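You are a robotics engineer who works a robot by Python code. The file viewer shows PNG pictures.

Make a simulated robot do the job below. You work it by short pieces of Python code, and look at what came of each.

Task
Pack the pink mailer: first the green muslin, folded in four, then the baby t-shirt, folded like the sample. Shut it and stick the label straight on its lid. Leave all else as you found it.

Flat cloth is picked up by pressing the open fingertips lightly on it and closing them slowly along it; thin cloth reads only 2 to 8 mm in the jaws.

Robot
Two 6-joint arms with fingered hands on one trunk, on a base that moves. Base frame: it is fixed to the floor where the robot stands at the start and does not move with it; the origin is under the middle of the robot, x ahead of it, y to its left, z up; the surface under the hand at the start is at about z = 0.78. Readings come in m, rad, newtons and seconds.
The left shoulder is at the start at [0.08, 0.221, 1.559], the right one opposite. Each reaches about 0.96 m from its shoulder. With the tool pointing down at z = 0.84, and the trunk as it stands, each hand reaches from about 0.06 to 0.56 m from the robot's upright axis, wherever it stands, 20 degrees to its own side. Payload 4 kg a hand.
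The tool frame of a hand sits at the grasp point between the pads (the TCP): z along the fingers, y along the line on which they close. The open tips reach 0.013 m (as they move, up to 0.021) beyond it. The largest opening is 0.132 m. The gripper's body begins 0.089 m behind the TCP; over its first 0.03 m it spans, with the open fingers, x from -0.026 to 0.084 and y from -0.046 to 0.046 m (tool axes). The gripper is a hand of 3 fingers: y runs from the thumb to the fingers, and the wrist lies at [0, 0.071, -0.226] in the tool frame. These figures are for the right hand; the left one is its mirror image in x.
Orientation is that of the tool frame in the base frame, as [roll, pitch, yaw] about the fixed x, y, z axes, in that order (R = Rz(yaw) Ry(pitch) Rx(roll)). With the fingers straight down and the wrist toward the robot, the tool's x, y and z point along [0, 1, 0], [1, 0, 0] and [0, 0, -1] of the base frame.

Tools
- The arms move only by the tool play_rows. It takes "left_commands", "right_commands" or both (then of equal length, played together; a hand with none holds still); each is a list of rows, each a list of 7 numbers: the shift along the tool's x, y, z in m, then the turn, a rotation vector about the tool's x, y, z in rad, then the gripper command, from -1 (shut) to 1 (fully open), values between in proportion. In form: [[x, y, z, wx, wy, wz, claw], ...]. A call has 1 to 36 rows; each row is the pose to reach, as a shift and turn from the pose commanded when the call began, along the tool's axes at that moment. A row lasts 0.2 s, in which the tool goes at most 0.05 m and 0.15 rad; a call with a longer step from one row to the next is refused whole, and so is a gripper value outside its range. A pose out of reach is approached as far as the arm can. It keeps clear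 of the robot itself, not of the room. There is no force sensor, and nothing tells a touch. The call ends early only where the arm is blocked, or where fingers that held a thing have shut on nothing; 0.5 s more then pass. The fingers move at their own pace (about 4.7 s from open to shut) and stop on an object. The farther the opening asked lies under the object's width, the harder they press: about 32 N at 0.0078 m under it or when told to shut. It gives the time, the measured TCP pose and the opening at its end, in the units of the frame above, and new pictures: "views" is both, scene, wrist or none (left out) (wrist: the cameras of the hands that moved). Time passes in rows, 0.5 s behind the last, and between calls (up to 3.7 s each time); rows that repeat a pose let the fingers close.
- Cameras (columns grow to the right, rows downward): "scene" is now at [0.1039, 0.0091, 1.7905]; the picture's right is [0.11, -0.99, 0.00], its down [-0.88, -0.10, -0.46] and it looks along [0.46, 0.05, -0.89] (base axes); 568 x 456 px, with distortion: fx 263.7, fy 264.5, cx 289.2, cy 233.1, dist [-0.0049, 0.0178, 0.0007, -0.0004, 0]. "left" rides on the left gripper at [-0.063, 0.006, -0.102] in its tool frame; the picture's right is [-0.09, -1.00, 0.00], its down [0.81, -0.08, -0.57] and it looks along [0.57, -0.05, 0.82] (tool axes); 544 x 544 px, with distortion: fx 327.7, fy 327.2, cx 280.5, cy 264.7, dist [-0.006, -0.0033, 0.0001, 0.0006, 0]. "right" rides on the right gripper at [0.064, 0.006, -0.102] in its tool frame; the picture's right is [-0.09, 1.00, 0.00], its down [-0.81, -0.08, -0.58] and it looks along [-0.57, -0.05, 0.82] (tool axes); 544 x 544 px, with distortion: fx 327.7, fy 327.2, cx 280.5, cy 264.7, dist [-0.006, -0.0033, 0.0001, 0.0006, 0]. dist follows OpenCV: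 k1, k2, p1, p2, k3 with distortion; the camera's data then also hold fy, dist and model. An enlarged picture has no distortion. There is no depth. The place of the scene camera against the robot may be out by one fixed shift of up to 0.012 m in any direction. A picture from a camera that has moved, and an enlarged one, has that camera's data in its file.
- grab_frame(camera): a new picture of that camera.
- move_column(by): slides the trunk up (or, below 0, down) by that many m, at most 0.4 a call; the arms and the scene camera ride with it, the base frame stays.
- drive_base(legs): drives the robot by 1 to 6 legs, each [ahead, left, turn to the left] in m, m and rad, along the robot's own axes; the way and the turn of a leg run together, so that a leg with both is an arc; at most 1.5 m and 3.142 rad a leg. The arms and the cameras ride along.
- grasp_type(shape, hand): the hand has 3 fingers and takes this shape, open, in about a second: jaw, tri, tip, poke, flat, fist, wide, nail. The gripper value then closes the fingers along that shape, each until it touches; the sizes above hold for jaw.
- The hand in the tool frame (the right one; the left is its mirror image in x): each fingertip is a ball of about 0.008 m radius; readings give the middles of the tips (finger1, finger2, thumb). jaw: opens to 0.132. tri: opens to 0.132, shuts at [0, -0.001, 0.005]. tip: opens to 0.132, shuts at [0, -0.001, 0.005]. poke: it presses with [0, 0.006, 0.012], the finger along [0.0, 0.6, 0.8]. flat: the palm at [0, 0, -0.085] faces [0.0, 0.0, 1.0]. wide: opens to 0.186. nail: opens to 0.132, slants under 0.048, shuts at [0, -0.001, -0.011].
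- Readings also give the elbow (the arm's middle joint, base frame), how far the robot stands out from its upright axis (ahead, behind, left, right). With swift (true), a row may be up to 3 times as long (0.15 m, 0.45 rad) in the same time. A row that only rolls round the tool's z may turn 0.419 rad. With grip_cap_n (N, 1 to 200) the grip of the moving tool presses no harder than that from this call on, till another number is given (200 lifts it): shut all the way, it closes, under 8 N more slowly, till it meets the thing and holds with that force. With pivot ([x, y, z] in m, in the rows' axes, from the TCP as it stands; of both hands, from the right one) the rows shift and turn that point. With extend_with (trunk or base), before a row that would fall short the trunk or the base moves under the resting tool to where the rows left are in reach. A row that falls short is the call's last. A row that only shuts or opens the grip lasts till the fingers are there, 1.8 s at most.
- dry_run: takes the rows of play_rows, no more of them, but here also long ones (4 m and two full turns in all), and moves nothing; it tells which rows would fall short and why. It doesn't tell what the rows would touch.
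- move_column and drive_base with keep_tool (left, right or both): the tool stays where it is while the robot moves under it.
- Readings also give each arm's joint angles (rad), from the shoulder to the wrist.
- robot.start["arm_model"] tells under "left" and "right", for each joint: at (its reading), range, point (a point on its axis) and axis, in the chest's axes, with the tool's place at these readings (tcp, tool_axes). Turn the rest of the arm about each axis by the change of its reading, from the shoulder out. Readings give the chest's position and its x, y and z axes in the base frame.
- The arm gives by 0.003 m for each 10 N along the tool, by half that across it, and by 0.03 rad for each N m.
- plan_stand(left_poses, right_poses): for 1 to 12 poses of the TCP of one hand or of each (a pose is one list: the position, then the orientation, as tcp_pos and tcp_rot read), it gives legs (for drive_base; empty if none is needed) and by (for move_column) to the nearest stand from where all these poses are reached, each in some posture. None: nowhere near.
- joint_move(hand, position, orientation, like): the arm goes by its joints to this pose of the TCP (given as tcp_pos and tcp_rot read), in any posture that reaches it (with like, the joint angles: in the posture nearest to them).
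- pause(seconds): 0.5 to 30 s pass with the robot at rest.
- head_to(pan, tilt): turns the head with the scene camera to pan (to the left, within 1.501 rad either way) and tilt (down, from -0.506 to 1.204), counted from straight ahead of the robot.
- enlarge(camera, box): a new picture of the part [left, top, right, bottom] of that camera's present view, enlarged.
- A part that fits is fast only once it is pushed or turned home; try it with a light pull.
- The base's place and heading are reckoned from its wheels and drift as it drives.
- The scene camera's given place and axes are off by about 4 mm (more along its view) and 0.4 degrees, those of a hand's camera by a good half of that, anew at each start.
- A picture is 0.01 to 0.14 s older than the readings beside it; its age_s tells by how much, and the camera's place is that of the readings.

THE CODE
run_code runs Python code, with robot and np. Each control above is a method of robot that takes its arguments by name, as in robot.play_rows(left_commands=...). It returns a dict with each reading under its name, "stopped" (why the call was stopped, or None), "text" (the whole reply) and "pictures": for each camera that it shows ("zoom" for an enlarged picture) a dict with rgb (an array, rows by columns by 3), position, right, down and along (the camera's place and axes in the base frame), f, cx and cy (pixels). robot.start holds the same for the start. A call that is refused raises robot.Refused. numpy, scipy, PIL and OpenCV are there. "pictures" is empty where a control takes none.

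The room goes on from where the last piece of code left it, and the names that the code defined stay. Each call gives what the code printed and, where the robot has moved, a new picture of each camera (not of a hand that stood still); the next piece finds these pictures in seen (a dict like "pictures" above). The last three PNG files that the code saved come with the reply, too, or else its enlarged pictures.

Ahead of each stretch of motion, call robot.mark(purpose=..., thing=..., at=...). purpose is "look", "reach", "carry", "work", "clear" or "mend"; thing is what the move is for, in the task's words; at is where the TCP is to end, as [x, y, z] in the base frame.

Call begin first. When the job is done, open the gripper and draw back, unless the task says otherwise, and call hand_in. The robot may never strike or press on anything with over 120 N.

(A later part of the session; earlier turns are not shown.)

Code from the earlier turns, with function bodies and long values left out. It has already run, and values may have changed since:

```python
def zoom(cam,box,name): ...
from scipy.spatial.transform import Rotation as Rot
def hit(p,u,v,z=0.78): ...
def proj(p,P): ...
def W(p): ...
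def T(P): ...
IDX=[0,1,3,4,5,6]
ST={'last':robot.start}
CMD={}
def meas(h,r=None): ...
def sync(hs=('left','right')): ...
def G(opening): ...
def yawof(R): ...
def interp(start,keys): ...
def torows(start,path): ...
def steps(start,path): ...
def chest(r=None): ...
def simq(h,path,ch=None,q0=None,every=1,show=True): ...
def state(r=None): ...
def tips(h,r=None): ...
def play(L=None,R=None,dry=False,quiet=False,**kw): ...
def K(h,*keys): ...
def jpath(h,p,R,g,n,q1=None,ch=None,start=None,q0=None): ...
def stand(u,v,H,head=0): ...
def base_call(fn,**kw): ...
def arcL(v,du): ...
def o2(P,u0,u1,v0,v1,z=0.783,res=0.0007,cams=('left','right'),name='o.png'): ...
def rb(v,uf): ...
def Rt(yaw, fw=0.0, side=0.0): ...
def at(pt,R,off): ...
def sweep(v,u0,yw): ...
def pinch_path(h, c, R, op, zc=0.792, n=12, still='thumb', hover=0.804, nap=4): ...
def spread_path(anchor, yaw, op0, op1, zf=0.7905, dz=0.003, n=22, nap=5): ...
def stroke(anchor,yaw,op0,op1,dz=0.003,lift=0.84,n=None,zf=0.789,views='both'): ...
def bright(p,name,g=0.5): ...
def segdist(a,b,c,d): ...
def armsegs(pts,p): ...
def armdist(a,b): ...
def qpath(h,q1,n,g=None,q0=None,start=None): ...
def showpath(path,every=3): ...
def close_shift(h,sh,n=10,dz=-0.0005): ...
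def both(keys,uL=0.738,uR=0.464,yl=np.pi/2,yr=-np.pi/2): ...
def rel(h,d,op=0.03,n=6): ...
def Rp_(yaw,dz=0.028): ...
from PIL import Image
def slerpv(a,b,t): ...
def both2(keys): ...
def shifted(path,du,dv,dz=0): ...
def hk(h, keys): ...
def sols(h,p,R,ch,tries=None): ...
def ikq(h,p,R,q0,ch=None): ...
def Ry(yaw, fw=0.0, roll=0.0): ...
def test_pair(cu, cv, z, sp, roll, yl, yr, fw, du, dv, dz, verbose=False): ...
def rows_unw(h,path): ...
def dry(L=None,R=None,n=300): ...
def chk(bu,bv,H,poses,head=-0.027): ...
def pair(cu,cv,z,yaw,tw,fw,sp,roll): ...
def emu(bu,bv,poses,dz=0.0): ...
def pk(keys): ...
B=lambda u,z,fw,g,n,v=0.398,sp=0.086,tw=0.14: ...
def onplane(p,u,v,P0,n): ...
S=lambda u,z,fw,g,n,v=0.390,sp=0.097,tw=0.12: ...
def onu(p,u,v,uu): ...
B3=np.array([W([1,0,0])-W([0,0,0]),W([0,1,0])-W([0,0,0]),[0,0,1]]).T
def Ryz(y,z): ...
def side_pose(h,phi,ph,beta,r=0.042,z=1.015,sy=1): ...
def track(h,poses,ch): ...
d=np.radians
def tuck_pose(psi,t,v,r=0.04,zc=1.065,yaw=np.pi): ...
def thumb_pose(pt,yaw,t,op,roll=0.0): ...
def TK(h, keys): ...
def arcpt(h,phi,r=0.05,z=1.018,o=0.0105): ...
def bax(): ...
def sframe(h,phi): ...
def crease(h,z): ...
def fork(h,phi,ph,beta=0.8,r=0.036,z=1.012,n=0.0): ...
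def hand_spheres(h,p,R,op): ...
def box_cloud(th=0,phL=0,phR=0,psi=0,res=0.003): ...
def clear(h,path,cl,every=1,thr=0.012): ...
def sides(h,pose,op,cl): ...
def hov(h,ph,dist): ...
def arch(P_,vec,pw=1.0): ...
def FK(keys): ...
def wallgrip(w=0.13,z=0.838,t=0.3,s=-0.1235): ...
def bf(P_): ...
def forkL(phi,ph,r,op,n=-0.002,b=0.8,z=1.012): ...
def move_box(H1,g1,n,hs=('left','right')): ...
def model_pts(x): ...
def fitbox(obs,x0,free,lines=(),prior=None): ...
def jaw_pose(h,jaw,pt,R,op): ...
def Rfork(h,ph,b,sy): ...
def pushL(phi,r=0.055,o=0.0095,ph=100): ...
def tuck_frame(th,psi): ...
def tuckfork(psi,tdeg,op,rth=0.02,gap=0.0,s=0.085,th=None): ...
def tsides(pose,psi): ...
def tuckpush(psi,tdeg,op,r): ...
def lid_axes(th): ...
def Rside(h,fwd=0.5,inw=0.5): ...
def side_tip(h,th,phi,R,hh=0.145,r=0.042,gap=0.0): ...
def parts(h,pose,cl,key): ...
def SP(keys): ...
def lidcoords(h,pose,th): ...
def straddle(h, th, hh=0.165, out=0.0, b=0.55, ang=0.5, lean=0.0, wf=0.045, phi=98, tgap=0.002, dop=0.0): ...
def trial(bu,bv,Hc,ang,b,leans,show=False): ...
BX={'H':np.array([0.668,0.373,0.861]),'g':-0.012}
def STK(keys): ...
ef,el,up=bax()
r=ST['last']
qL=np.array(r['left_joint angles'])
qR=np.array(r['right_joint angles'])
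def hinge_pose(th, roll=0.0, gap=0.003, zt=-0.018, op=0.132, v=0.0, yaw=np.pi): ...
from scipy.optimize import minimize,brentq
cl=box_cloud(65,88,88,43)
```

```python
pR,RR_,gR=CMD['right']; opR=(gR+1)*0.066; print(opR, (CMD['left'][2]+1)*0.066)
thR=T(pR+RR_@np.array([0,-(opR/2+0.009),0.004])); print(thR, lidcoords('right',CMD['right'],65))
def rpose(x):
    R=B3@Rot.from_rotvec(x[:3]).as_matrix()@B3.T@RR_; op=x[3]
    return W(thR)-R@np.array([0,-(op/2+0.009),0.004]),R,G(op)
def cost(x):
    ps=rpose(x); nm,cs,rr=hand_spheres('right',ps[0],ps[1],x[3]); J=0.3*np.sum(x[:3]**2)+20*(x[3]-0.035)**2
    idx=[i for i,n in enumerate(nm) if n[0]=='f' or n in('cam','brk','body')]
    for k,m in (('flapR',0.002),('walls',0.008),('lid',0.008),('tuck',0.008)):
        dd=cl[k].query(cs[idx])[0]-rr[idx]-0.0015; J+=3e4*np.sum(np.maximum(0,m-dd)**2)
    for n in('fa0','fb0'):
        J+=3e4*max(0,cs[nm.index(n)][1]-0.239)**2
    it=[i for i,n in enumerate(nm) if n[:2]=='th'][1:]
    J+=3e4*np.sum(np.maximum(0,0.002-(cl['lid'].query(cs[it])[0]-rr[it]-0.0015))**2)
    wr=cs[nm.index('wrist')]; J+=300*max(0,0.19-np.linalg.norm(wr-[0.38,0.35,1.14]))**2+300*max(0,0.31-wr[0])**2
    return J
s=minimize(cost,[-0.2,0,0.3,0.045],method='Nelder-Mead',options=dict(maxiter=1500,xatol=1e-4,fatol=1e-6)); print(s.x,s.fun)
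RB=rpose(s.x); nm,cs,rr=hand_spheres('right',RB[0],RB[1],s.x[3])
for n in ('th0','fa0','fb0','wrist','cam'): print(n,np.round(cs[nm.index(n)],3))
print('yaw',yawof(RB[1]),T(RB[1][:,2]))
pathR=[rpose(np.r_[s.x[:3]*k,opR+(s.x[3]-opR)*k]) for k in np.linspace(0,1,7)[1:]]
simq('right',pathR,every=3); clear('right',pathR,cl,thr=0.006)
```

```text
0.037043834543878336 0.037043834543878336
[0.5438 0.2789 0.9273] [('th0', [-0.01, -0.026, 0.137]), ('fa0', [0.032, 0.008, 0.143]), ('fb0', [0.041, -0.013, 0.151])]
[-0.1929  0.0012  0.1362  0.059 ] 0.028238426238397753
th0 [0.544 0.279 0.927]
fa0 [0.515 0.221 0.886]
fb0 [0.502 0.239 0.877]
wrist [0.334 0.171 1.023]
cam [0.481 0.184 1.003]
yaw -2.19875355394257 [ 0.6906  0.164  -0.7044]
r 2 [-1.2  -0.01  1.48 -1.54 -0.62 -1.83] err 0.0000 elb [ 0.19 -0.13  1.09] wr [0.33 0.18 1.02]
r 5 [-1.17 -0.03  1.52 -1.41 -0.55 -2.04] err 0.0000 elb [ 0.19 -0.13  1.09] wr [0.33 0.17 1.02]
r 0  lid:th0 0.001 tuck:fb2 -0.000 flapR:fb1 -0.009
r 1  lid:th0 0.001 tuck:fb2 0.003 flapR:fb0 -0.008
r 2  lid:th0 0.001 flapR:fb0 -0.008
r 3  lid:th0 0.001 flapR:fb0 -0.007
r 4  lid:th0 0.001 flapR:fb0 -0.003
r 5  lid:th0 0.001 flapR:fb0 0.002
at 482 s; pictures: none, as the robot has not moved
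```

```python
from scipy.interpolate import CubicSpline, PchipInterpolator
from scipy.spatial.transform import RotationSpline
def spl(h,keys,start=None):
    # keys: (posbase,R,grip,n) smooth path through them
    s0=start or CMD[h]; Ts=np.r_[0,np.cumsum([k[3] for k in keys])]
    Ps=np.array([s0[0]]+[k[0] for k in keys]); Rs=Rot.from_matrix([s0[1]]+[k[1] for k in keys]); Gs=[s0[2]]+[k[2] for k in keys]
    tt=np.arange(1,Ts[-1]+1); P_=PchipInterpolator(Ts,np.array([T(p) for p in Ps]))(tt); R_=RotationSpline(Ts,Rs)(tt).as_matrix(); g_=np.interp(tt,Ts,Gs)
    return [(W(P_[i]),R_[i],float(g_[i])) for i in range(len(tt))]
def slerp(R0,R1,s): return R0@Rot.from_rotvec(Rot.from_matrix(R0.T@R1).as_rotvec()*s).as_matrix()
pH,RH,gH,tH=hinge_pose(64,-0.5,yaw=2.95,v=-0.005)
pL,RL,gL=CMD['left']
keys=[(pL+B3@[0,0.022,0.010],RL,G(0.05),4),
      (W([0.56,0.51,0.965]),slerp(RL,RH,0.35),G(0.08),6),
      (W([0.615,0.43,0.962]),slerp(RL,RH,0.85),G(0.11),6),
      (pH+B3@[0.006,0,0.04],RH,G(0.132),5)]
pathL=spl('left',keys)
print(steps(CMD['left'],pathL)); simq('left',pathL,every=3); clear('left',pathL,cl,thr=0.01)
dry(pathL,pathR)
```

```text
(np.float64(0.020254363810449264), 0.1528781767827601)
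l 2 [ 1.22 -0.09  1.56  1.52 -1.65  1.24] err 0.0000 elb [0.2  0.29 1.09] wr [0.33 0.6  1.01]
l 5 [ 1.18 -0.1   1.68  1.43 -1.59  1.43] err 0.0000 elb [0.2  0.28 1.09] wr [0.35 0.59 1.05]
l 8 [ 1.02 -0.03  1.84  1.14 -1.53  1.88] err 0.0000 elb [0.21 0.3  1.09] wr [0.41 0.59 1.13]
l 11 [ 0.79  0.13  1.79  0.76 -1.6   2.35] err 0.0000 elb [0.26 0.34 1.1 ] wr [0.51 0.57 1.18]
l 14 [ 0.57  0.31  1.56  0.51 -1.72  2.71] err 0.0000 elb [0.33 0.36 1.12] wr [0.62 0.53 1.18]
l 17 [ 0.47  0.4   1.37  0.43 -1.77  2.87] err 0.0000 elb [0.36 0.36 1.13] wr [0.68 0.5  1.17]
l 20 [ 0.41  0.44  1.2   0.4  -1.72  2.94] err 0.0000 elb [0.38 0.35 1.14] wr [0.7  0.47 1.13]
l 0  lid:th0 0.004 flapL:th0 0.004
l 1  lid:th0 0.009 flapL:th0 0.009
dry ok
at 482 s; pictures: scene
```

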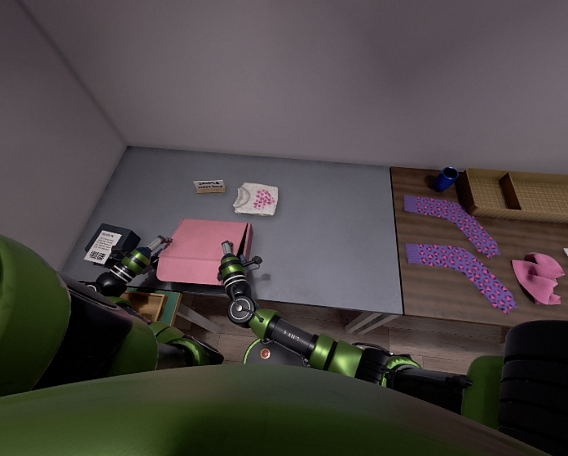

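```python
keys=[(pL+B3@[0,0.022,0.010],RL,G(0.05),4),
      (W([0.56,0.51,0.965]),slerp(RL,RH,0.35),G(0.08),6),
      (W([0.615,0.43,0.962]),slerp(RL,RH,0.85),G(0.11),7),
      (pH+B3@[0.006,0,0.04],RH,G(0.132),5)]
pathL=spl('left',keys); print(steps(CMD['left'],pathL))
robot.mark(purpose='reach',thing='pink mailer lid',at=[float(x) for x in pathL[-1][0]])
r=play(pathL,pathR,views='both')
print(tips('left'));print(tips('right'))
```

```text
(np.float64(0.01701026001714849), 0.13341701402300246)
t 487.1 stopped None base [0.1287, -0.0123, -0.663] chestz 1.4634
left T [0.6256 0.3782 0.9281] err [ 0.0002  0.     -0.0003] rerr 0.003 yaw 2.95 z [-0.59 -0.37 -0.71] open 0.1318 q [ 0.41  0.43  1.23  0.4  -1.73  2.95]
right T [0.5235 0.2531 0.9069] err [ 0.0004 -0.0004  0.0002] rerr 0.004 yaw -2.20 z [ 0.69  0.16 -0.7 ] open 0.0586 q [-1.18 -0.03  1.52 -1.43 -0.56 -2.03]
[[0.5625 0.3987 0.9633]
 [0.5642 0.3765 0.9718]
 [0.6827 0.3658 0.8817]]
[[0.5161 0.2216 0.8853]
 [0.5027 0.2379 0.8759]
 [0.5447 0.2783 0.9268]]
at 487 s; pictures: scene, right, left
```

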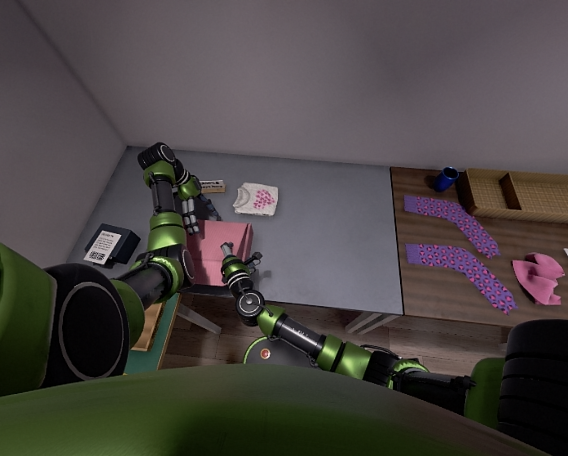

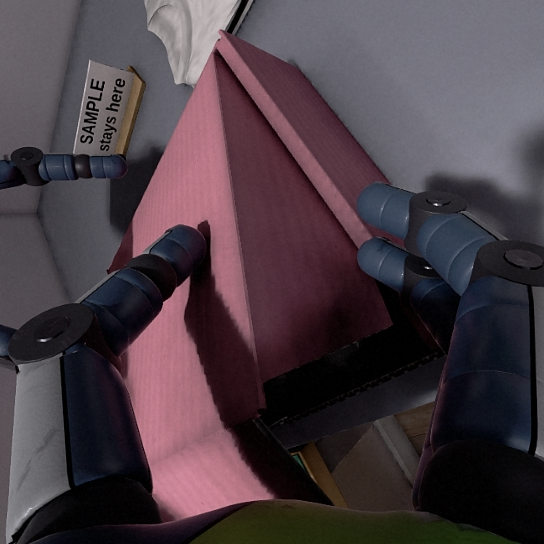

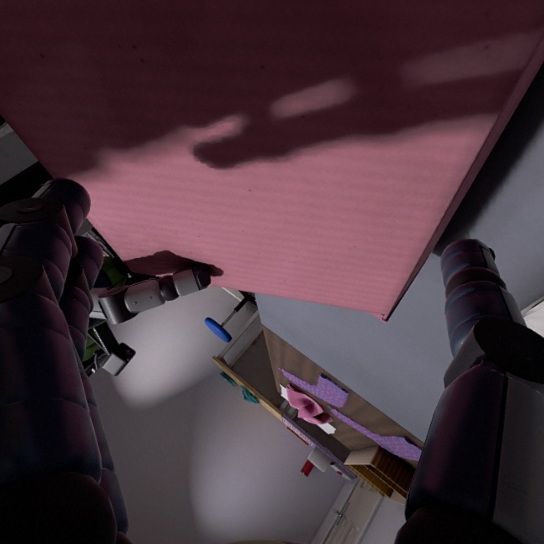

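```python
import cv2
def overlay(p,x,name,sc=2,gain=1.6):
    M=model_pts(x); im=np.clip(p['rgb'].astype(float)*gain,0,255).astype(np.uint8); im=cv2.resize(im,None,fx=sc,fy=sc,interpolation=cv2.INTER_CUBIC)
    E=[('hingeL','hingeR'),('creaseL','creaseR'),('tuckL','tuckR'),('nearL','nearR'),('footL','footR')]
    for s_ in 'LR': E+=[(a+s_,b+s_) for a,b in (('hinge','crease'),('crease','tuck'),('root','tip'),('tip','c2'),('near','far'),('near','foot'))]
    o=np.array(p['position']);al=np.array(p['along'])
    for a,b in E:
        pts=[W(M[a]+(M[b]-M[a])*t) for t in np.linspace(0,1,30)]
        for P_ in pts:
            if (P_-o)@al>0.02:
                uv=np.array(proj(p,P_))
                if np.all(np.abs(uv)<2000): cv2.circle(im,tuple(int(k) for k in np.round((uv+0.5)*sc-0.5)),1,(0,255,0),-1)
    Image.fromarray(im).save(name)
x0=np.array([0.6635,0.370,0.860,0,0,0,d(65),d(88),d(88),d(43)])
Z=np.zeros(3); pl,pr=seen['left'],seen['right']
xb=fitbox([('hingeR',pl,386,319,Z),('hingeR',pr,219,38,Z),('creaseR',pr,262,412,Z),('farL',pr,109,272,Z)],x0,[0,1,2,3,6],lines=[('hingeL','hingeR',pl,540,30,Z),('hingeR','creaseR',pl,240,290,Z)])
overlay(pl,xb,'a.png');overlay(pr,xb,'b.png')
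```

```text
H [0.6632 0.3626 0.8607] yaw,roll,pitch,th,phL,phR,psi [-0.6  0.   0.  63.4 88.  88.  43. ] rms 0.001
Traceback (most recent call last):
  File "code230", line 17, in <module>
    overlay(pl,xb,'a.png');overlay(pr,xb,'b.png')
    ~~~~~~~^^^^^^^^^^^^^^^
  File "code230", line 12, in overlay
    if np.all(np.abs(uv)<2000): cv2.circle(im,tuple(int(k) for k in np.round((uv+0.5)*sc-0.5)),1,(0,255,0),-1)
                                              ~~~~~^^^^^^^^^^^^^^^^^^^^^^^^^^^^^^^^^^^^^^^^^^^
  File "code230", line 12, in <genexpr>
    if np.all(np.abs(uv)<2000): cv2.circle(im,tuple(int(k) for k in np.round((uv+0.5)*sc-0.5)),1,(0,255,0),-1)
                                                    ~~~^^^
TypeError: only length-1 arrays can be converted to Python scalars
at 487 s; pictures: none, as the robot has not moved
```

```python
def overlay(p,x,name,sc=2,gain=1.6):
    M=model_pts(x); im=np.clip(p['rgb'].astype(float)*gain,0,255).astype(np.uint8); im=cv2.resize(im,None,fx=sc,fy=sc,interpolation=cv2.INTER_CUBIC)
    E=[('hingeL','hingeR'),('creaseL','creaseR'),('tuckL','tuckR'),('nearL','nearR'),('footL','footR')]
    for s_ in 'LR': E+=[(a+s_,b+s_) for a,b in (('hinge','crease'),('crease','tuck'),('root','tip'),('tip','c2'),('near','far'),('near','foot'))]
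    o=np.array(p['position']);al=np.array(p['along'])
    for a,b in E:
        for t in np.linspace(0,1,30):
            P_=W(M[a]+(M[b]-M[a])*t)
            if (P_-o)@al>0.02:
                uv=np.array(proj(p,P_)).ravel()
                if np.all(np.abs(uv)<2000): cv2.circle(im,tuple(int(k) for k in np.round((uv+0.5)*sc-0.5)),1,(0,255,0),-1)
    Image.fromarray(im).save(name)
overlay(pl,xb,'a.png');overlay(pr,xb,'b.png')
```

```text
at 487 s; pictures: a.png, b.png
```

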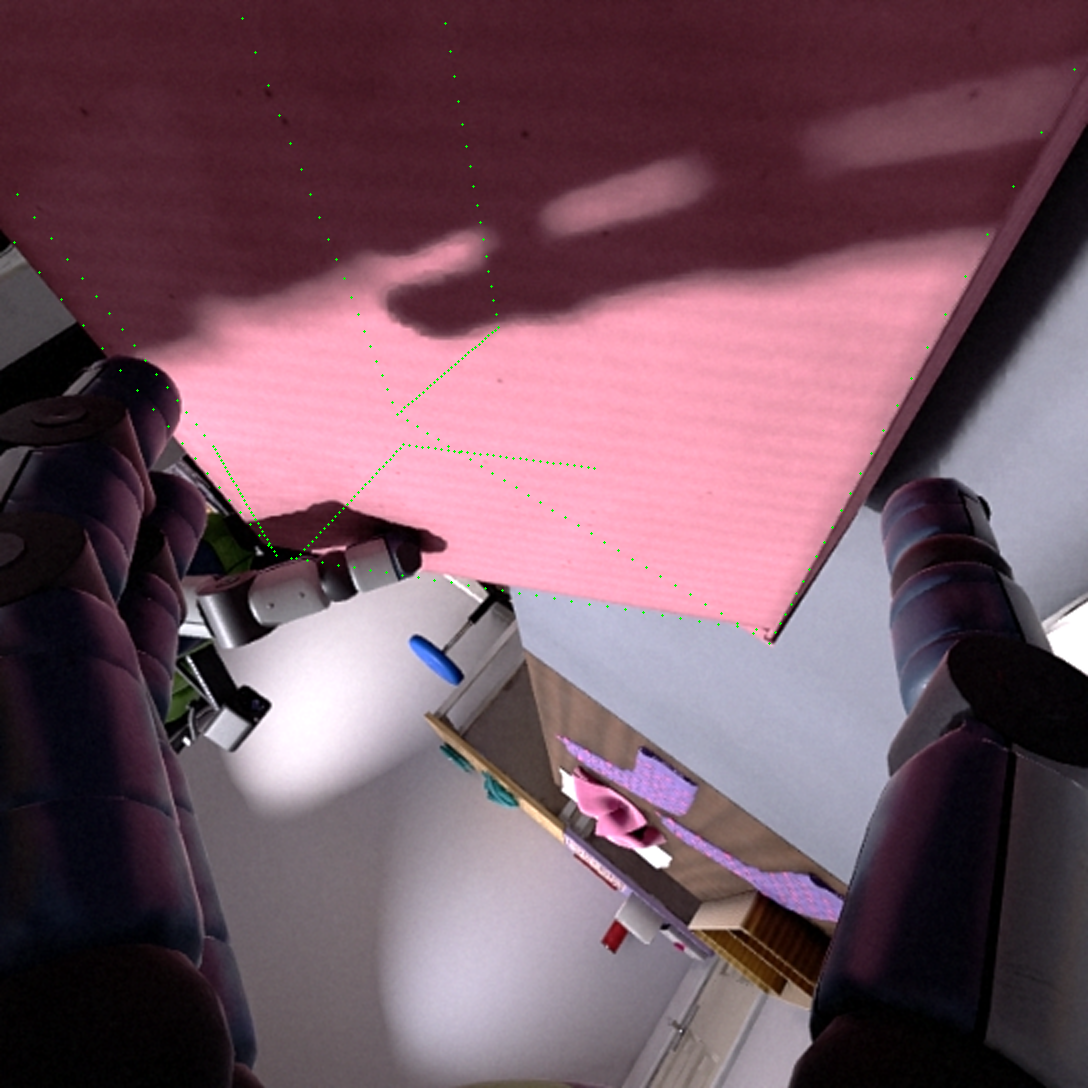

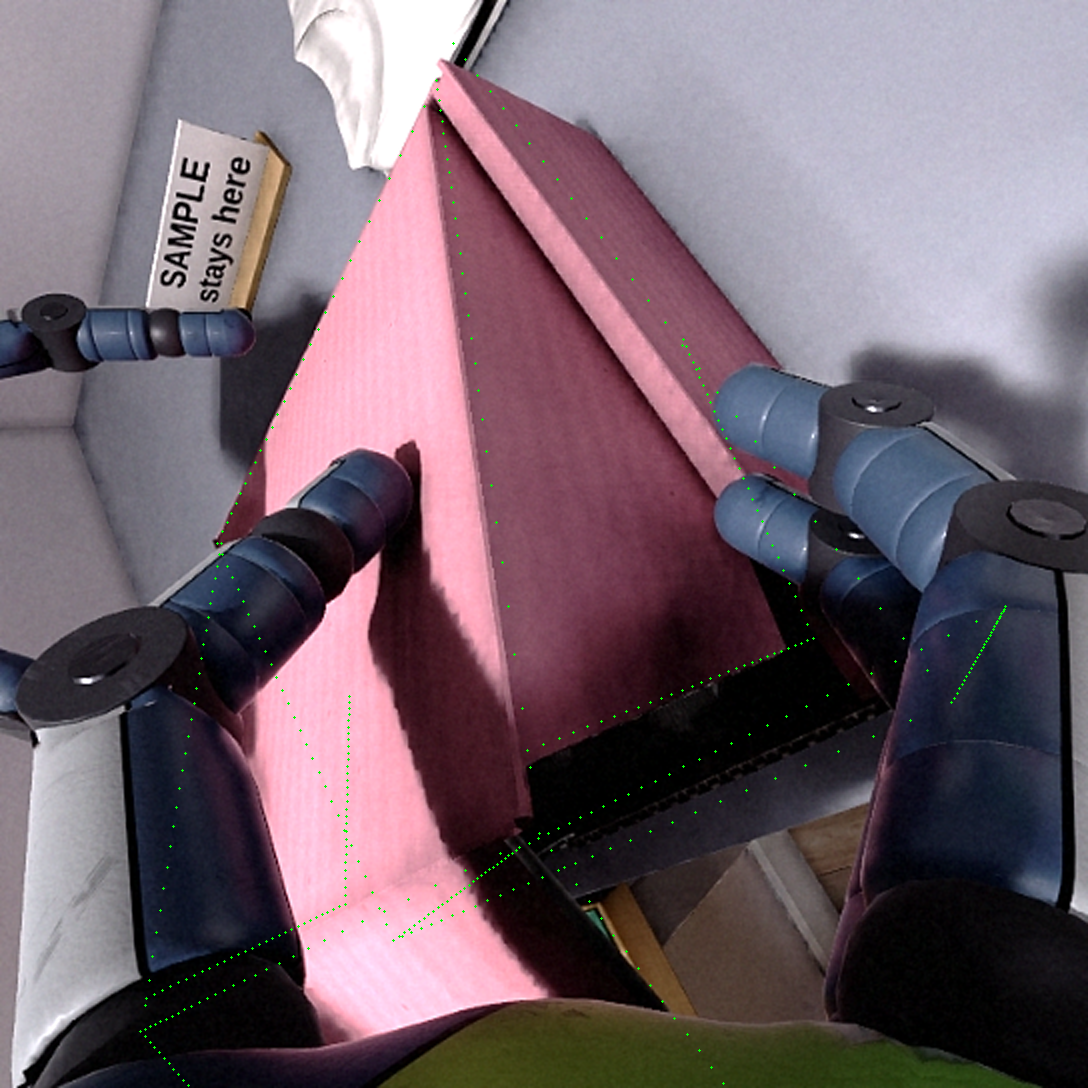

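```python
e_=np.array([0.0015,0,0])
xb=fitbox([('farR',pl,386,320,e_),('farR',pr,221,31,e_),('hingeR',pr,216,49,Z),('creaseR',pr,262,410,Z),('farL',pr,108,272,e_)],x0,[0,1,2,3,6,9],lines=[('hingeL','hingeR',pl,540,30,Z),('hingeR','creaseR',pl,240,288,Z),('creaseR','tuckR',pr,325,500,Z),('nearR','farR',pr,355,207,Z)])
overlay(pr,xb,'b.png')
```

```text
H [0.6634 0.3677 0.8596] yaw,roll,pitch,th,phL,phR,psi [-0.6  0.   0.  63.7 88.  88.  43.7] rms 0.0006
at 487 s; pictures: b.png
```

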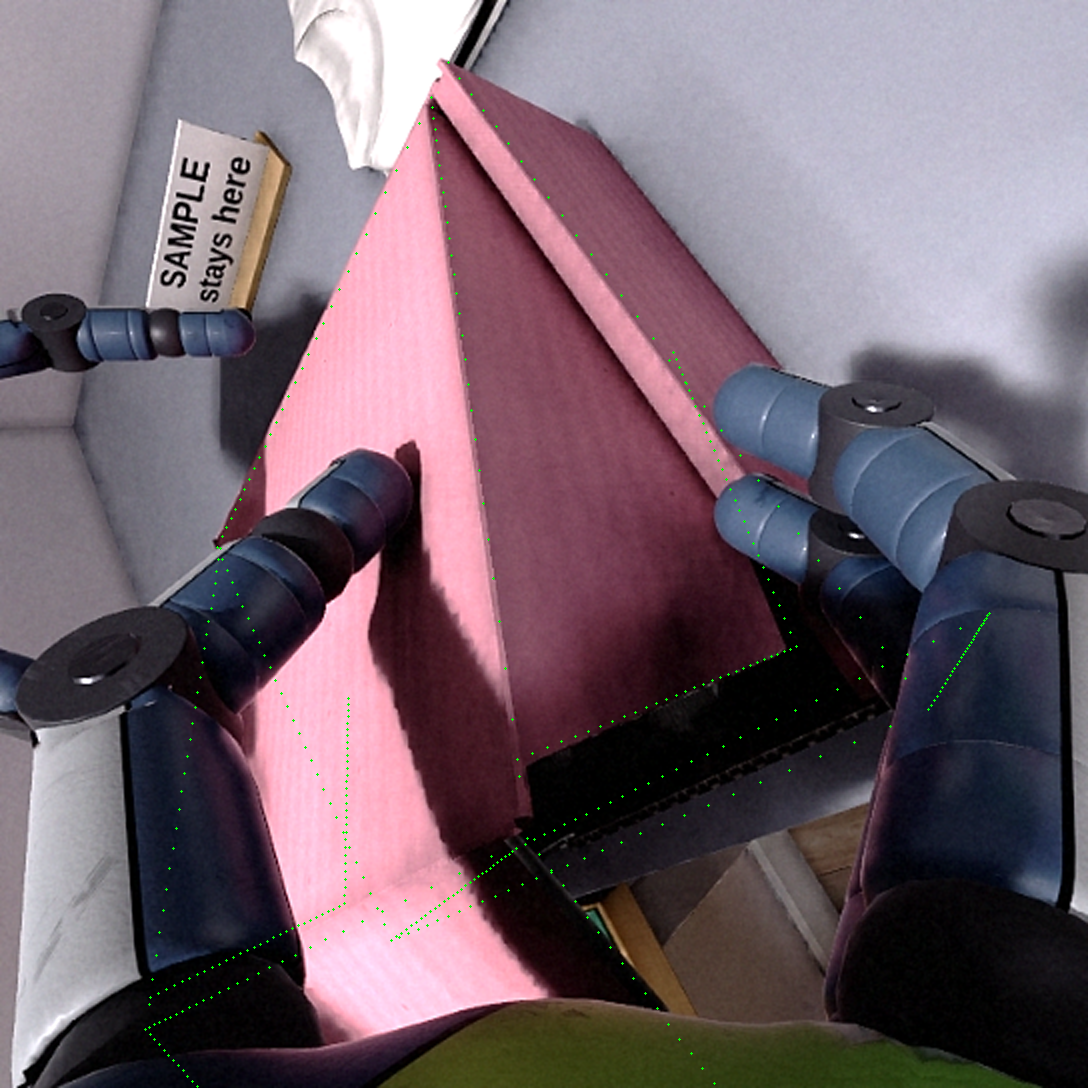

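```python
BX['H']=xb[:3].copy();BX['g']=float(xb[3]); ef,el,up=bax(); H=BX['H']
pH,RH,gH,tH=hinge_pose(64,-0.5,yaw=2.95,v=-0.002,gap=0.003)
def push_pose(du,dz,R,op,dv=-0.002):
    pt=H+du*ef+dz*up+dv*el
    return W(pt)-R@np.array([0,-(op/2+0.009),0.004]),R,G(op)
for yaw,t,lam,op in [(4.0,0.35,0.4,0.059),(4.0,0.35,0.6,0.059),(4.1,0.3,0.5,0.059),(4.2,0.25,0.5,0.059),(3.8,0.35,0.6,0.059),(4.0,0.42,0.5,0.04)]:
    R=Rt(yaw,t,lam); print('cand',yaw,t,lam,op,'rot from now %.2f'%Rot.from_matrix(CMD['right'][1].T@R).magnitude())
    for du,dz in ((-0.27,0.052),(-0.207,0.011)):
        ps=push_pose(du,dz,R,op); res=simq('right',interp(CMD['right'],[(*ps,8)]),show=False); q,e,pts=res[-1]
        print('   ',np.round(q[IDX],2),'e %.4f'%e,'elb',np.round(T(pts[3]),2),'wr',np.round(T(pts[5]),3),'dist Lelb %.3f'%np.linalg.norm(T(pts[5])-[0.38,0.35,1.14]))
    nm,cs,rr=hand_spheres('right',ps[0],ps[1],op); t0=cs[0]
    print('   ',[(n,round(c_[0]+r_-t0[0]-0.008,3),round(c_[2]-t0[2],3)) for n,c_,r_ in zip(nm,cs,rr) if c_[0]+r_-t0[0]-0.008>-0.02 and (n[:2]=='th' or n in('cam','body','fa0'))].__repr__().replace('np.float64',''))
    print('   walls',parts('right',ps,box_cloud(64,88,88,104),'walls'))
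```

```text
cand 4.0 0.35 0.4 0.059 rot from now 0.45
    [-1.44  0.01  1.58 -0.98 -0.68 -2.04] e 0.0000 elb [ 0.19 -0.12  1.09] wr [0.248 0.218 1.056] dist Lelb 0.205
    [-1.28  0.07  1.39 -1.03 -0.48 -1.99] e 0.0000 elb [ 0.2  -0.1   1.09] wr [0.311 0.217 1.015] dist Lelb 0.195
    [('th0', (0.0), (0.0)), ('th0', (-0.001), (0.011)), ('th1', (-0.002), (0.023)), ('th1', (-0.003), (0.035)), ('th2', (-0.004), (0.048)), ('th2', (-0.014), (0.057)), ('cam', (-0.007), (0.074))]
   walls [('th0', 0.0016), ('th0', 0.0122), ('th1', 0.0229)]
cand 4.0 0.35 0.6 0.059 rot from now 0.56
    [-1.42 -0.05  1.54 -1.31 -0.55 -1.59] e 0.0000 elb [ 0.18 -0.14  1.09] wr [0.248 0.192 1.023] dist Lelb 0.237
    [-1.26  0.03  1.33 -1.55 -0.37 -1.35] e 0.0000 elb [ 0.2  -0.11  1.09] wr [0.311 0.192 0.982] dist Lelb 0.234
    [('th0', (0.0), (0.0)), ('th0', (-0.001), (0.011)), ('th1', (-0.002), (0.022)), ('th1', (-0.003), (0.033)), ('th2', (-0.004), (0.045)), ('th2', (-0.014), (0.052)), ('cam', (-0.007), (0.05))]
   walls [('th0', 0.0016), ('th0', 0.0116), ('th1', 0.0218)]
cand 4.1 0.3 0.5 0.059 rot from now 0.52
    [-1.38 -0.04  1.6  -0.93 -0.49 -2.08] e 0.0000 elb [ 0.18 -0.14  1.09] wr [0.266 0.194 1.045] dist Lelb 0.216
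    [-1.22  0.03  1.4  -0.97 -0.29 -2.05] e 0.0000 elb [ 0.2  -0.11  1.09] wr [0.329 0.193 1.004] dist Lelb 0.214
    [('th0', (0.0), (0.0)), ('th0', (-0.001), (0.011)), ('th1', (-0.001), (0.022)), ('th1', (-0.002), (0.035)), ('th2', (-0.003), (0.047)), ('th2', (-0.011), (0.056)), ('th2', (-0.02), (0.064)), ('cam', (0.005), (0.066))]
   walls [('th0', 0.0016), ('th0', 0.0121), ('th1', 0.0226)]
cand 4.2 0.25 0.5 0.059 rot from now 0.56
    [-1.32 -0.05  1.63 -0.64 -0.4  -2.42] e 0.0000 elb [ 0.18 -0.14  1.09] wr [0.285 0.185 1.05 ] dist Lelb 0.211
    [-1.16  0.03  1.42 -0.42 -0.21 -2.66] e 0.0000 elb [ 0.2  -0.12  1.09] wr [0.348 0.184 1.009] dist Lelb 0.214
    [('th0', (0.0), (0.0)), ('th0', (-0.0), (0.011)), ('th1', (-0.0), (0.023)), ('th1', (-0.001), (0.035)), ('th2', (-0.002), (0.048)), ('th2', (-0.009), (0.056)), ('th2', (-0.016), (0.065)), ('body', (-0.018), (0.09)), ('cam', (0.018), (0.069)), ('cam', (-0.011), (0.084))]
   walls [('th0', 0.0016), ('th0', 0.0121), ('fa0', 0.0169)]
cand 3.8 0.35 0.6 0.059 rot from now 0.66
    [-1.47 -0.01  1.52 -1.3  -0.72 -1.45] e 0.0000 elb [ 0.18 -0.13  1.09] wr [0.233 0.208 1.027] dist Lelb 0.233
    [-1.31  0.05  1.32 -1.45 -0.54 -1.28] e 0.0000 elb [ 0.2  -0.1   1.09] wr [0.296 0.208 0.986] dist Lelb 0.225
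    [('th0', (0.0), (0.0)), ('th0', (-0.0), (0.011)), ('th1', (-0.001), (0.021)), ('th1', (-0.002), (0.033)), ('th2', (-0.003), (0.045)), ('th2', (-0.013), (0.052))]
   walls [('th0', 0.0016), ('th0', 0.0115), ('th1', 0.0214)]
cand 4.0 0.42 0.5 0.04 rot from now 0.44
    [-1.45  0.    1.53 -1.24 -0.65 -1.77] e 0.0000 elb [ 0.18 -0.12  1.09] wr [0.24  0.215 1.036] dist Lelb 0.221
    [-1.3   0.07  1.33 -1.4  -0.47 -1.6 ] e 0.0000 elb [ 0.2  -0.1   1.09] wr [0.303 0.214 0.995] dist Lelb 0.213
    [('th0', (0.0), (0.0)), ('th0', (-0.001), (0.011)), ('th1', (-0.002), (0.023)), ('th1', (-0.004), (0.036)), ('th2', (-0.005), (0.049)), ('th2', (-0.015), (0.057)), ('cam', (-0.009), (0.066))]
   walls [('th0', 0.0016), ('th0', 0.0124), ('fa0', 0.0168)]
at 487 s; pictures: none, as the robot has not moved
```

```python
RP=Rt(4.0,0.35,0.45); opP=0.059
def tp(pt,R,op=opP): return W(pt)-R@np.array([0,-(op/2+0.009),0.004]),R,G(op)
cl=box_cloud(63.7,88,88,43.7)
pathL=K('left',(pH+B3@[0.002,0,0.012],RH,1.0,3),(pH,RH,1.0,3))
R0=CMD['right'][1]
pR2=[tuple(CMD['right'])]*6+spl('right',[(*tp([0.528,0.266,0.952],R0),3),(*tp([0.455,0.262,0.972],slerp(R0,RP,0.6)),4),(*tp([0.396,0.30,0.945],RP),4),(*push_pose(-0.268,0.052,RP,opP),4)])
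clear('left',pathL,cl,thr=0.006); clear('right',pR2,cl,thr=0.01); simq('right',pR2,every=3); print(steps(CMD['right'],pR2))
pp=interp(pR2[-1],[(*push_pose(-0.2425,0.028,RP,opP),4),(*push_pose(-0.223,0.015,RP,opP),3),(*push_pose(-0.207,0.011,RP,opP),3)])
dry(pathL,pR2+pp)
```

```text
l 3  walls:th0 0.005
l 4  lid:fa0 0.004 walls:th0 0.005
l 5  lid:fa0 0.000 walls:th0 0.004
r 0  lid:th0 -0.001 flapR:fb0 0.001 walls:fb0 0.008
r 1  lid:th0 -0.001 flapR:fb0 0.001 walls:fb0 0.008
r 2  lid:th0 -0.001 flapR:fb0 0.001 walls:fb0 0.008
r 3  lid:th0 -0.001 flapR:fb0 0.001 walls:fb0 0.008
r 4  lid:th0 -0.001 flapR:fb0 0.001 walls:fb0 0.008
r 5  lid:th0 -0.001 flapR:fb0 0.001 walls:fb0 0.008
r 6  lid:th0 0.006 flapR:fb0 0.007
r 18  tuck:th0 0.009
r 2 [-1.18 -0.03  1.52 -1.41 -0.55 -2.04] err 0.0000 elb [ 0.19 -0.13  1.09] wr [0.33 0.17 1.02]
r 5 [-1.18 -0.03  1.52 -1.41 -0.55 -2.04] err 0.0000 elb [ 0.19 -0.13  1.09] wr [0.33 0.17 1.02]
r 8 [-1.2  -0.09  1.65 -1.31 -0.59 -2.17] err 0.0000 elb [ 0.18 -0.15  1.09] wr [0.32 0.16 1.05]
r 11 [-1.26 -0.18  1.86 -1.01 -0.64 -2.3 ] err 0.0000 elb [ 0.17 -0.19  1.09] wr [0.29 0.13 1.09]
r 14 [-1.33 -0.23  1.93 -0.87 -0.66 -2.23] err 0.0000 elb [ 0.16 -0.21  1.09] wr [0.26 0.12 1.09]
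r 17 [-1.39 -0.16  1.8  -0.92 -0.65 -2.1 ] err 0.0000 elb [ 0.17 -0.18  1.09] wr [0.25 0.16 1.07]
r 20 [-1.43 -0.01  1.57 -1.04 -0.64 -1.95] err 0.0000 elb [ 0.18 -0.12  1.09] wr [0.25 0.21 1.05]
(np.float64(0.023120976729663956), 0.08312219257691175)
dry ok
at 487 s; pictures: scene
```

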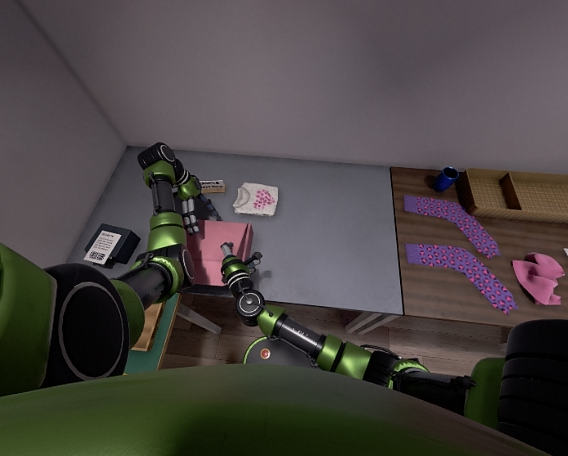

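```python
robot.mark(purpose='reach',thing='front flap of the pink mailer',at=[float(x) for x in pR2[-1][0]])
r=play(pathL,pR2,views='both')
print(tips('left'));print(tips('right'))
overlay(r['pictures']['right'],xb,'b.png',gain=2.0)
```

```text
t 491.8 stopped None base [0.1287, -0.0123, -0.663] chestz 1.4634
left T [0.6201 0.3785 0.8884] err [ 0.0008 -0.0002  0.0004] rerr 0.003 yaw 2.95 z [-0.59 -0.37 -0.71] open 0.1318 q [ 0.42  0.42  1.13  0.39 -1.63  2.9 ]
right T [0.3703 0.3445 0.8949] err [-0.0001  0.0001  0.0004] rerr 0.004 yaw -2.38 z [ 0.34  0.41 -0.85] open 0.0595 q [-1.43 -0.01  1.58 -1.04 -0.64 -1.95]
[[0.5571 0.399  0.9237]
 [0.5588 0.3768 0.9321]
 [0.6772 0.3661 0.842 ]]
[[0.3578 0.3168 0.8706]
 [0.3403 0.332  0.8711]
 [0.3959 0.3686 0.9124]]
at 492 s; pictures: scene, right, left, b.png
```

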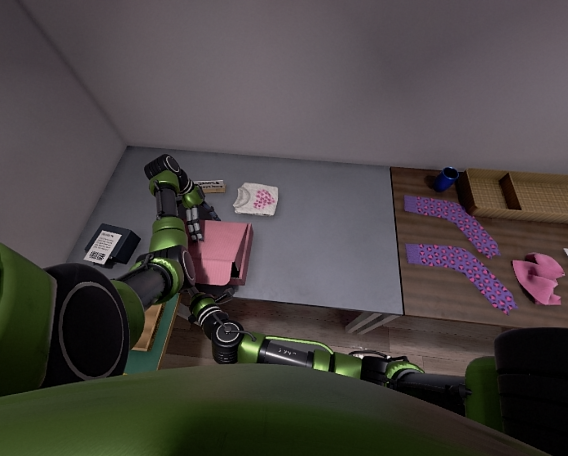

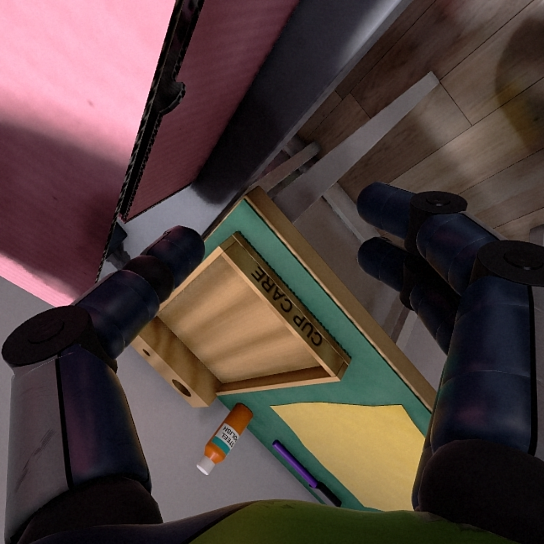

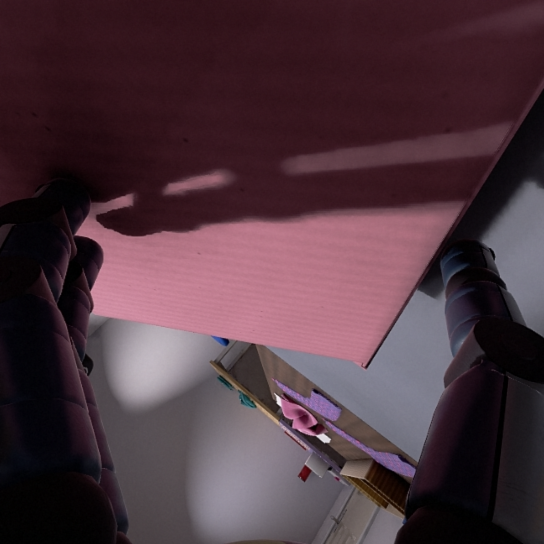

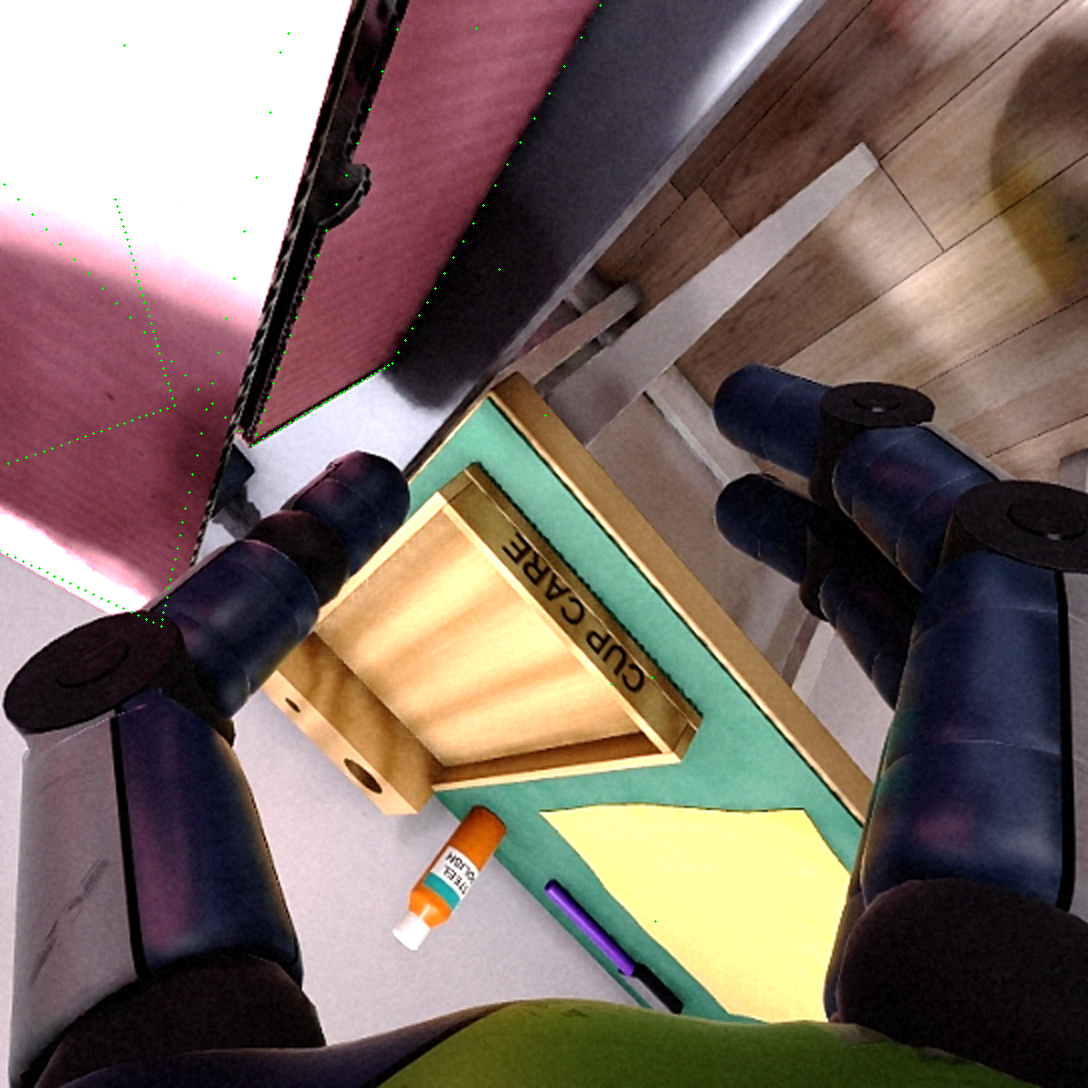

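```python
def ray2(p,u,v):
    o=T(p['position']); dd=T(hit(p,u,v,0.5))-o; return o,dd/np.linalg.norm(dd)
def edge_psi(p,pix,th,L=0.07):
    out=[]
    for u,v in pix:
        o,dd=ray2(p,u,v); n_=np.cross(el,dd); n_/=np.linalg.norm(n_)
        f=lambda ps:(tuck_frame(th,ps)[0]+L*tuck_frame(th,ps)[1]-o)@n_
        pp_=np.arange(20,125,0.25); vals=np.array([f(x) for x in pp_]); i=np.where(np.diff(np.sign(vals)))[0]
        out.append([(pp_[k],np.round((tuck_frame(th,pp_[k])[0]+L*tuck_frame(th,pp_[k])[1]-H)[[0,2]],4).tolist()) for k in i])
    return out
print(edge_psi(seen['right'],[(176,2),(130,175),(100,275)],64))
pp=spl('right',[(*push_pose(-0.256,0.045,RP,opP),2),(*push_pose(-0.2425,0.027,RP,opP),4),(*push_pose(-0.223,0.014,RP,opP),4)])
robot.mark(purpose='work',thing='front flap of the pink mailer',at=[float(x) for x in pp[-1][0]])
r=play(None,pp,views='both'); print(tips('right'))
pl=robot.grab_frame(camera='left')['pictures']['left']; Image.fromarray(pl['rgb']).save('l.png')
```

```text
[[(np.float64(42.25), [-0.2496, 0.0694]), (np.float64(84.5), [-0.219, 0.0293])], [(np.float64(44.25), [-0.2489, 0.0671]), (np.float64(80.75), [-0.2228, 0.0318])], [(np.float64(43.75), [-0.2491, 0.0676]), (np.float64(81.5), [-0.2221, 0.0313])]]
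t 494.3 stopped None base [0.1287, -0.0123, -0.663] chestz 1.4633
left T [0.6225 0.3794 0.8902] err [0.0032 0.0007 0.0022] rerr 0.012 yaw 2.95 z [-0.6  -0.37 -0.71] open 0.1318 q [ 0.41  0.44  1.1   0.38 -1.64  2.9 ]
right T [0.4134 0.3428 0.8548] err [-0.002  -0.0011 -0.0017] rerr 0.009 yaw -2.37 z [ 0.34  0.41 -0.84] open 0.0583 q [-1.32  0.03  1.41 -1.15 -0.48 -1.84]
[[0.4011 0.3151 0.8305]
 [0.3836 0.3302 0.8309]
 [0.4376 0.3668 0.8711]]
at 494 s; pictures: scene, right, l.png
```

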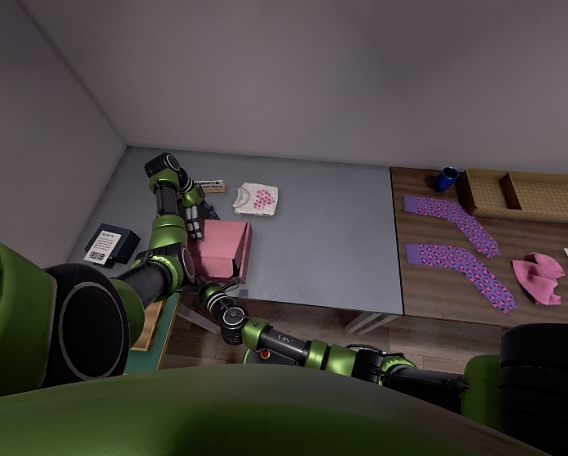

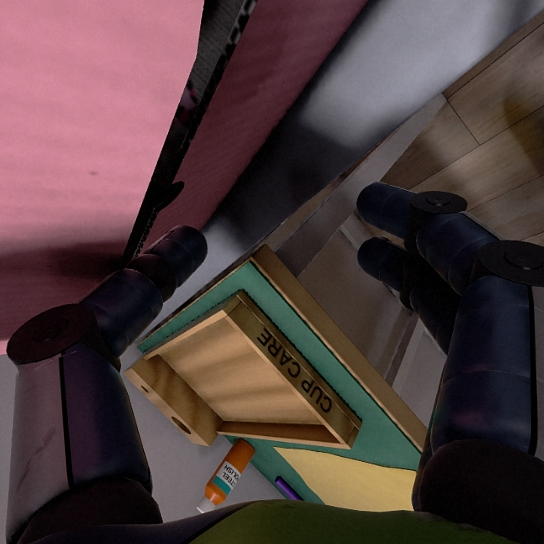

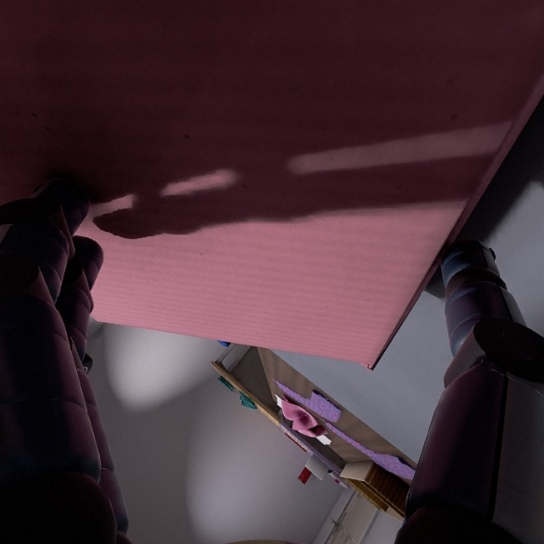

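```python
pr=seen['right']; print(tips('left'))
xx=xb.copy(); xx[0]+=0.006; xx[9]=d(78)
overlay(pr,xx,'b.png',gain=2.2)
z=zoom('scene',[165,205,275,305],'z1.png')
z3=zoom('right',[60,120,260,320],'z3.png'); Image.fromarray(np.clip(z3['rgb']*3.0,0,255).astype(np.uint8)).save('z3.png')
```

```text
[[0.5599 0.4    0.9262]
 [0.5616 0.3777 0.9345]
 [0.6791 0.3671 0.8432]]
at 495 s; pictures: b.png, z1.png, z3.png
```

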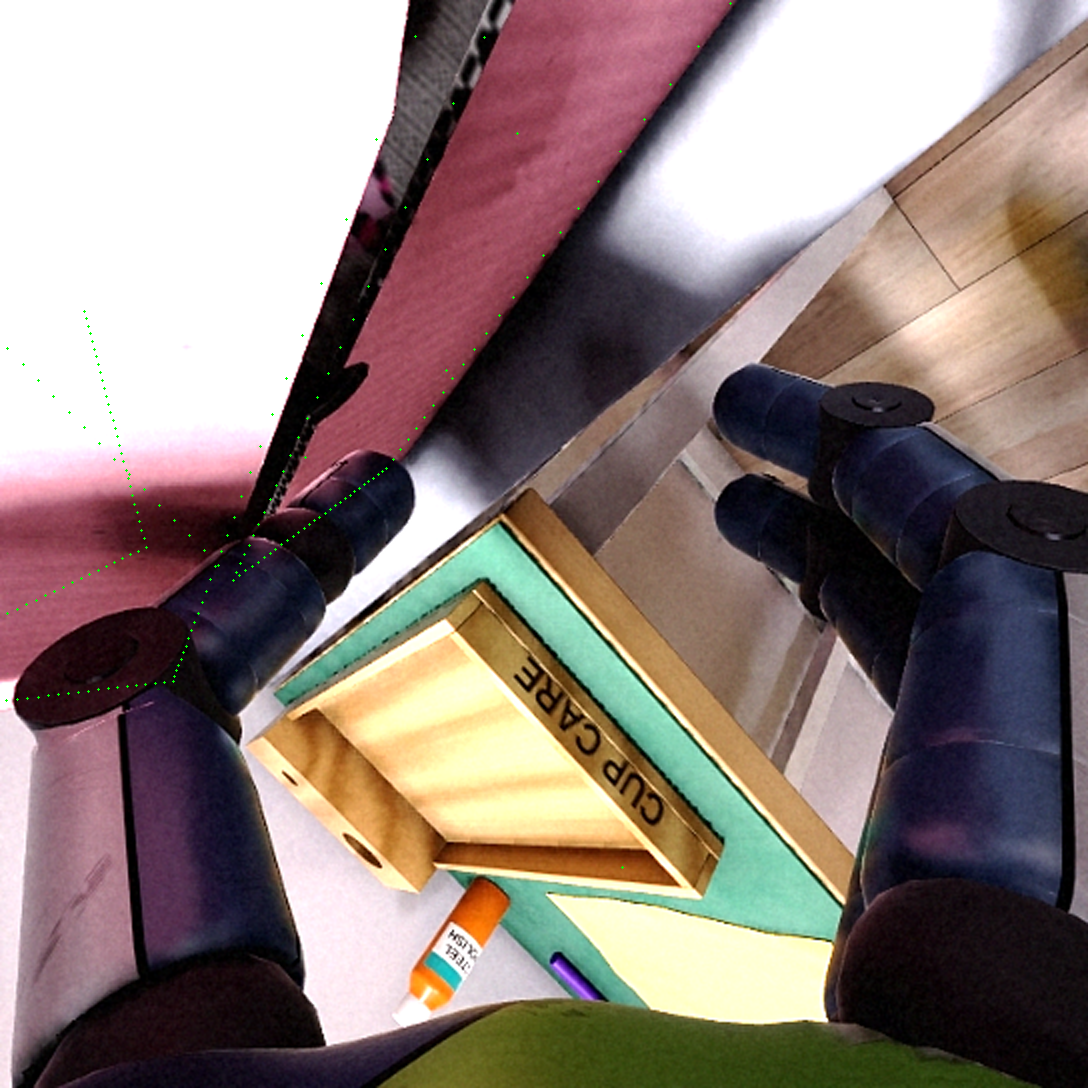

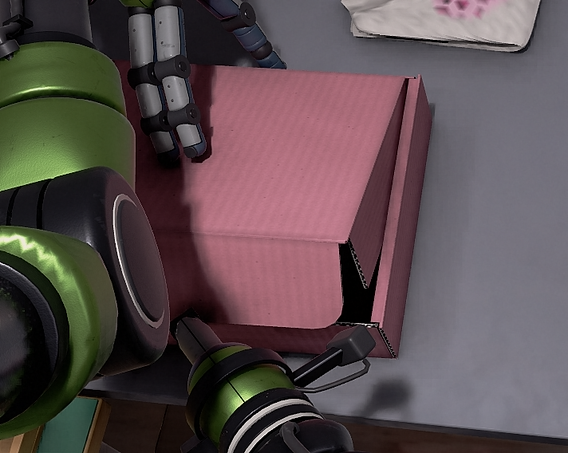

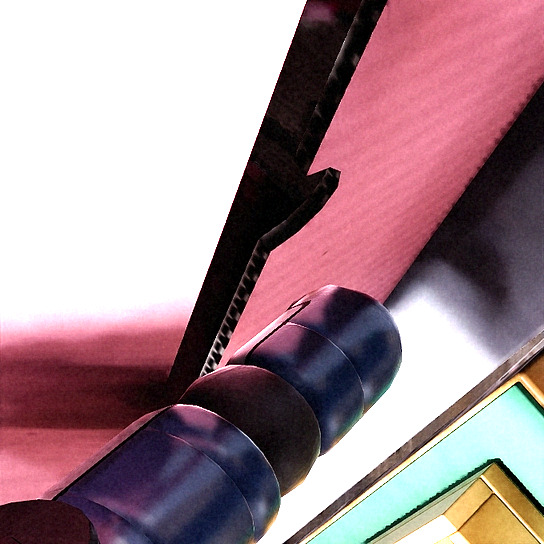

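```python
BX['H']=np.array([0.6664,0.3677,0.8596]); H=BX['H']
pL2=[hinge_pose(th,-0.5,yaw=2.95,v=-0.002,gap=0.0)[:3] for th in (63.2,62.6,62.1,61.7,61.4,61.2)]
pp=K('right',(*push_pose(-0.2035,0.0095,RP,opP),6))
print(T(pL2[0][0]),T(CMD['left'][0]),T(pp[-1][0]))
robot.mark(purpose='work',thing='front flap of the pink mailer',at=[float(x) for x in pp[-1][0]])
r=play(pL2,pp,views='both'); print(tips('right'));print(tips('left'))
xx=xb.copy(); xx[0]=0.668; xx[6]=d(61.5); xx[9]=d(100)
overlay(r['pictures']['right'],xx,'b.png',gain=2.2)
z=zoom('scene',[165,205,275,305],'z1.png')
```

```text
[0.6203 0.3785 0.8892] [0.6193 0.3787 0.888 ] [0.4379 0.3437 0.852 ]
t 496.2 stopped None base [0.1287, -0.0123, -0.663] chestz 1.4633
left T [0.6234 0.3788 0.8927] err [0.0017 0.0006 0.0017] rerr 0.009 yaw 2.94 z [-0.63 -0.36 -0.69] open 0.1321 q [ 0.4   0.47  1.06  0.37 -1.65  2.92]
right T [0.4366 0.3433 0.8518] err [-0.0013 -0.0004 -0.0002] rerr 0.010 yaw -2.37 z [ 0.34  0.41 -0.84] open 0.0595 q [-1.26  0.05  1.38 -1.13 -0.42 -1.87]
[[0.4243 0.3156 0.8274]
 [0.4068 0.3307 0.8278]
 [0.4616 0.3678 0.8692]]
[[0.5619 0.3993 0.9299]
 [0.5644 0.3774 0.9396]
 [0.6787 0.3653 0.842 ]]
at 496 s; pictures: scene, right, b.png, z1.png
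```

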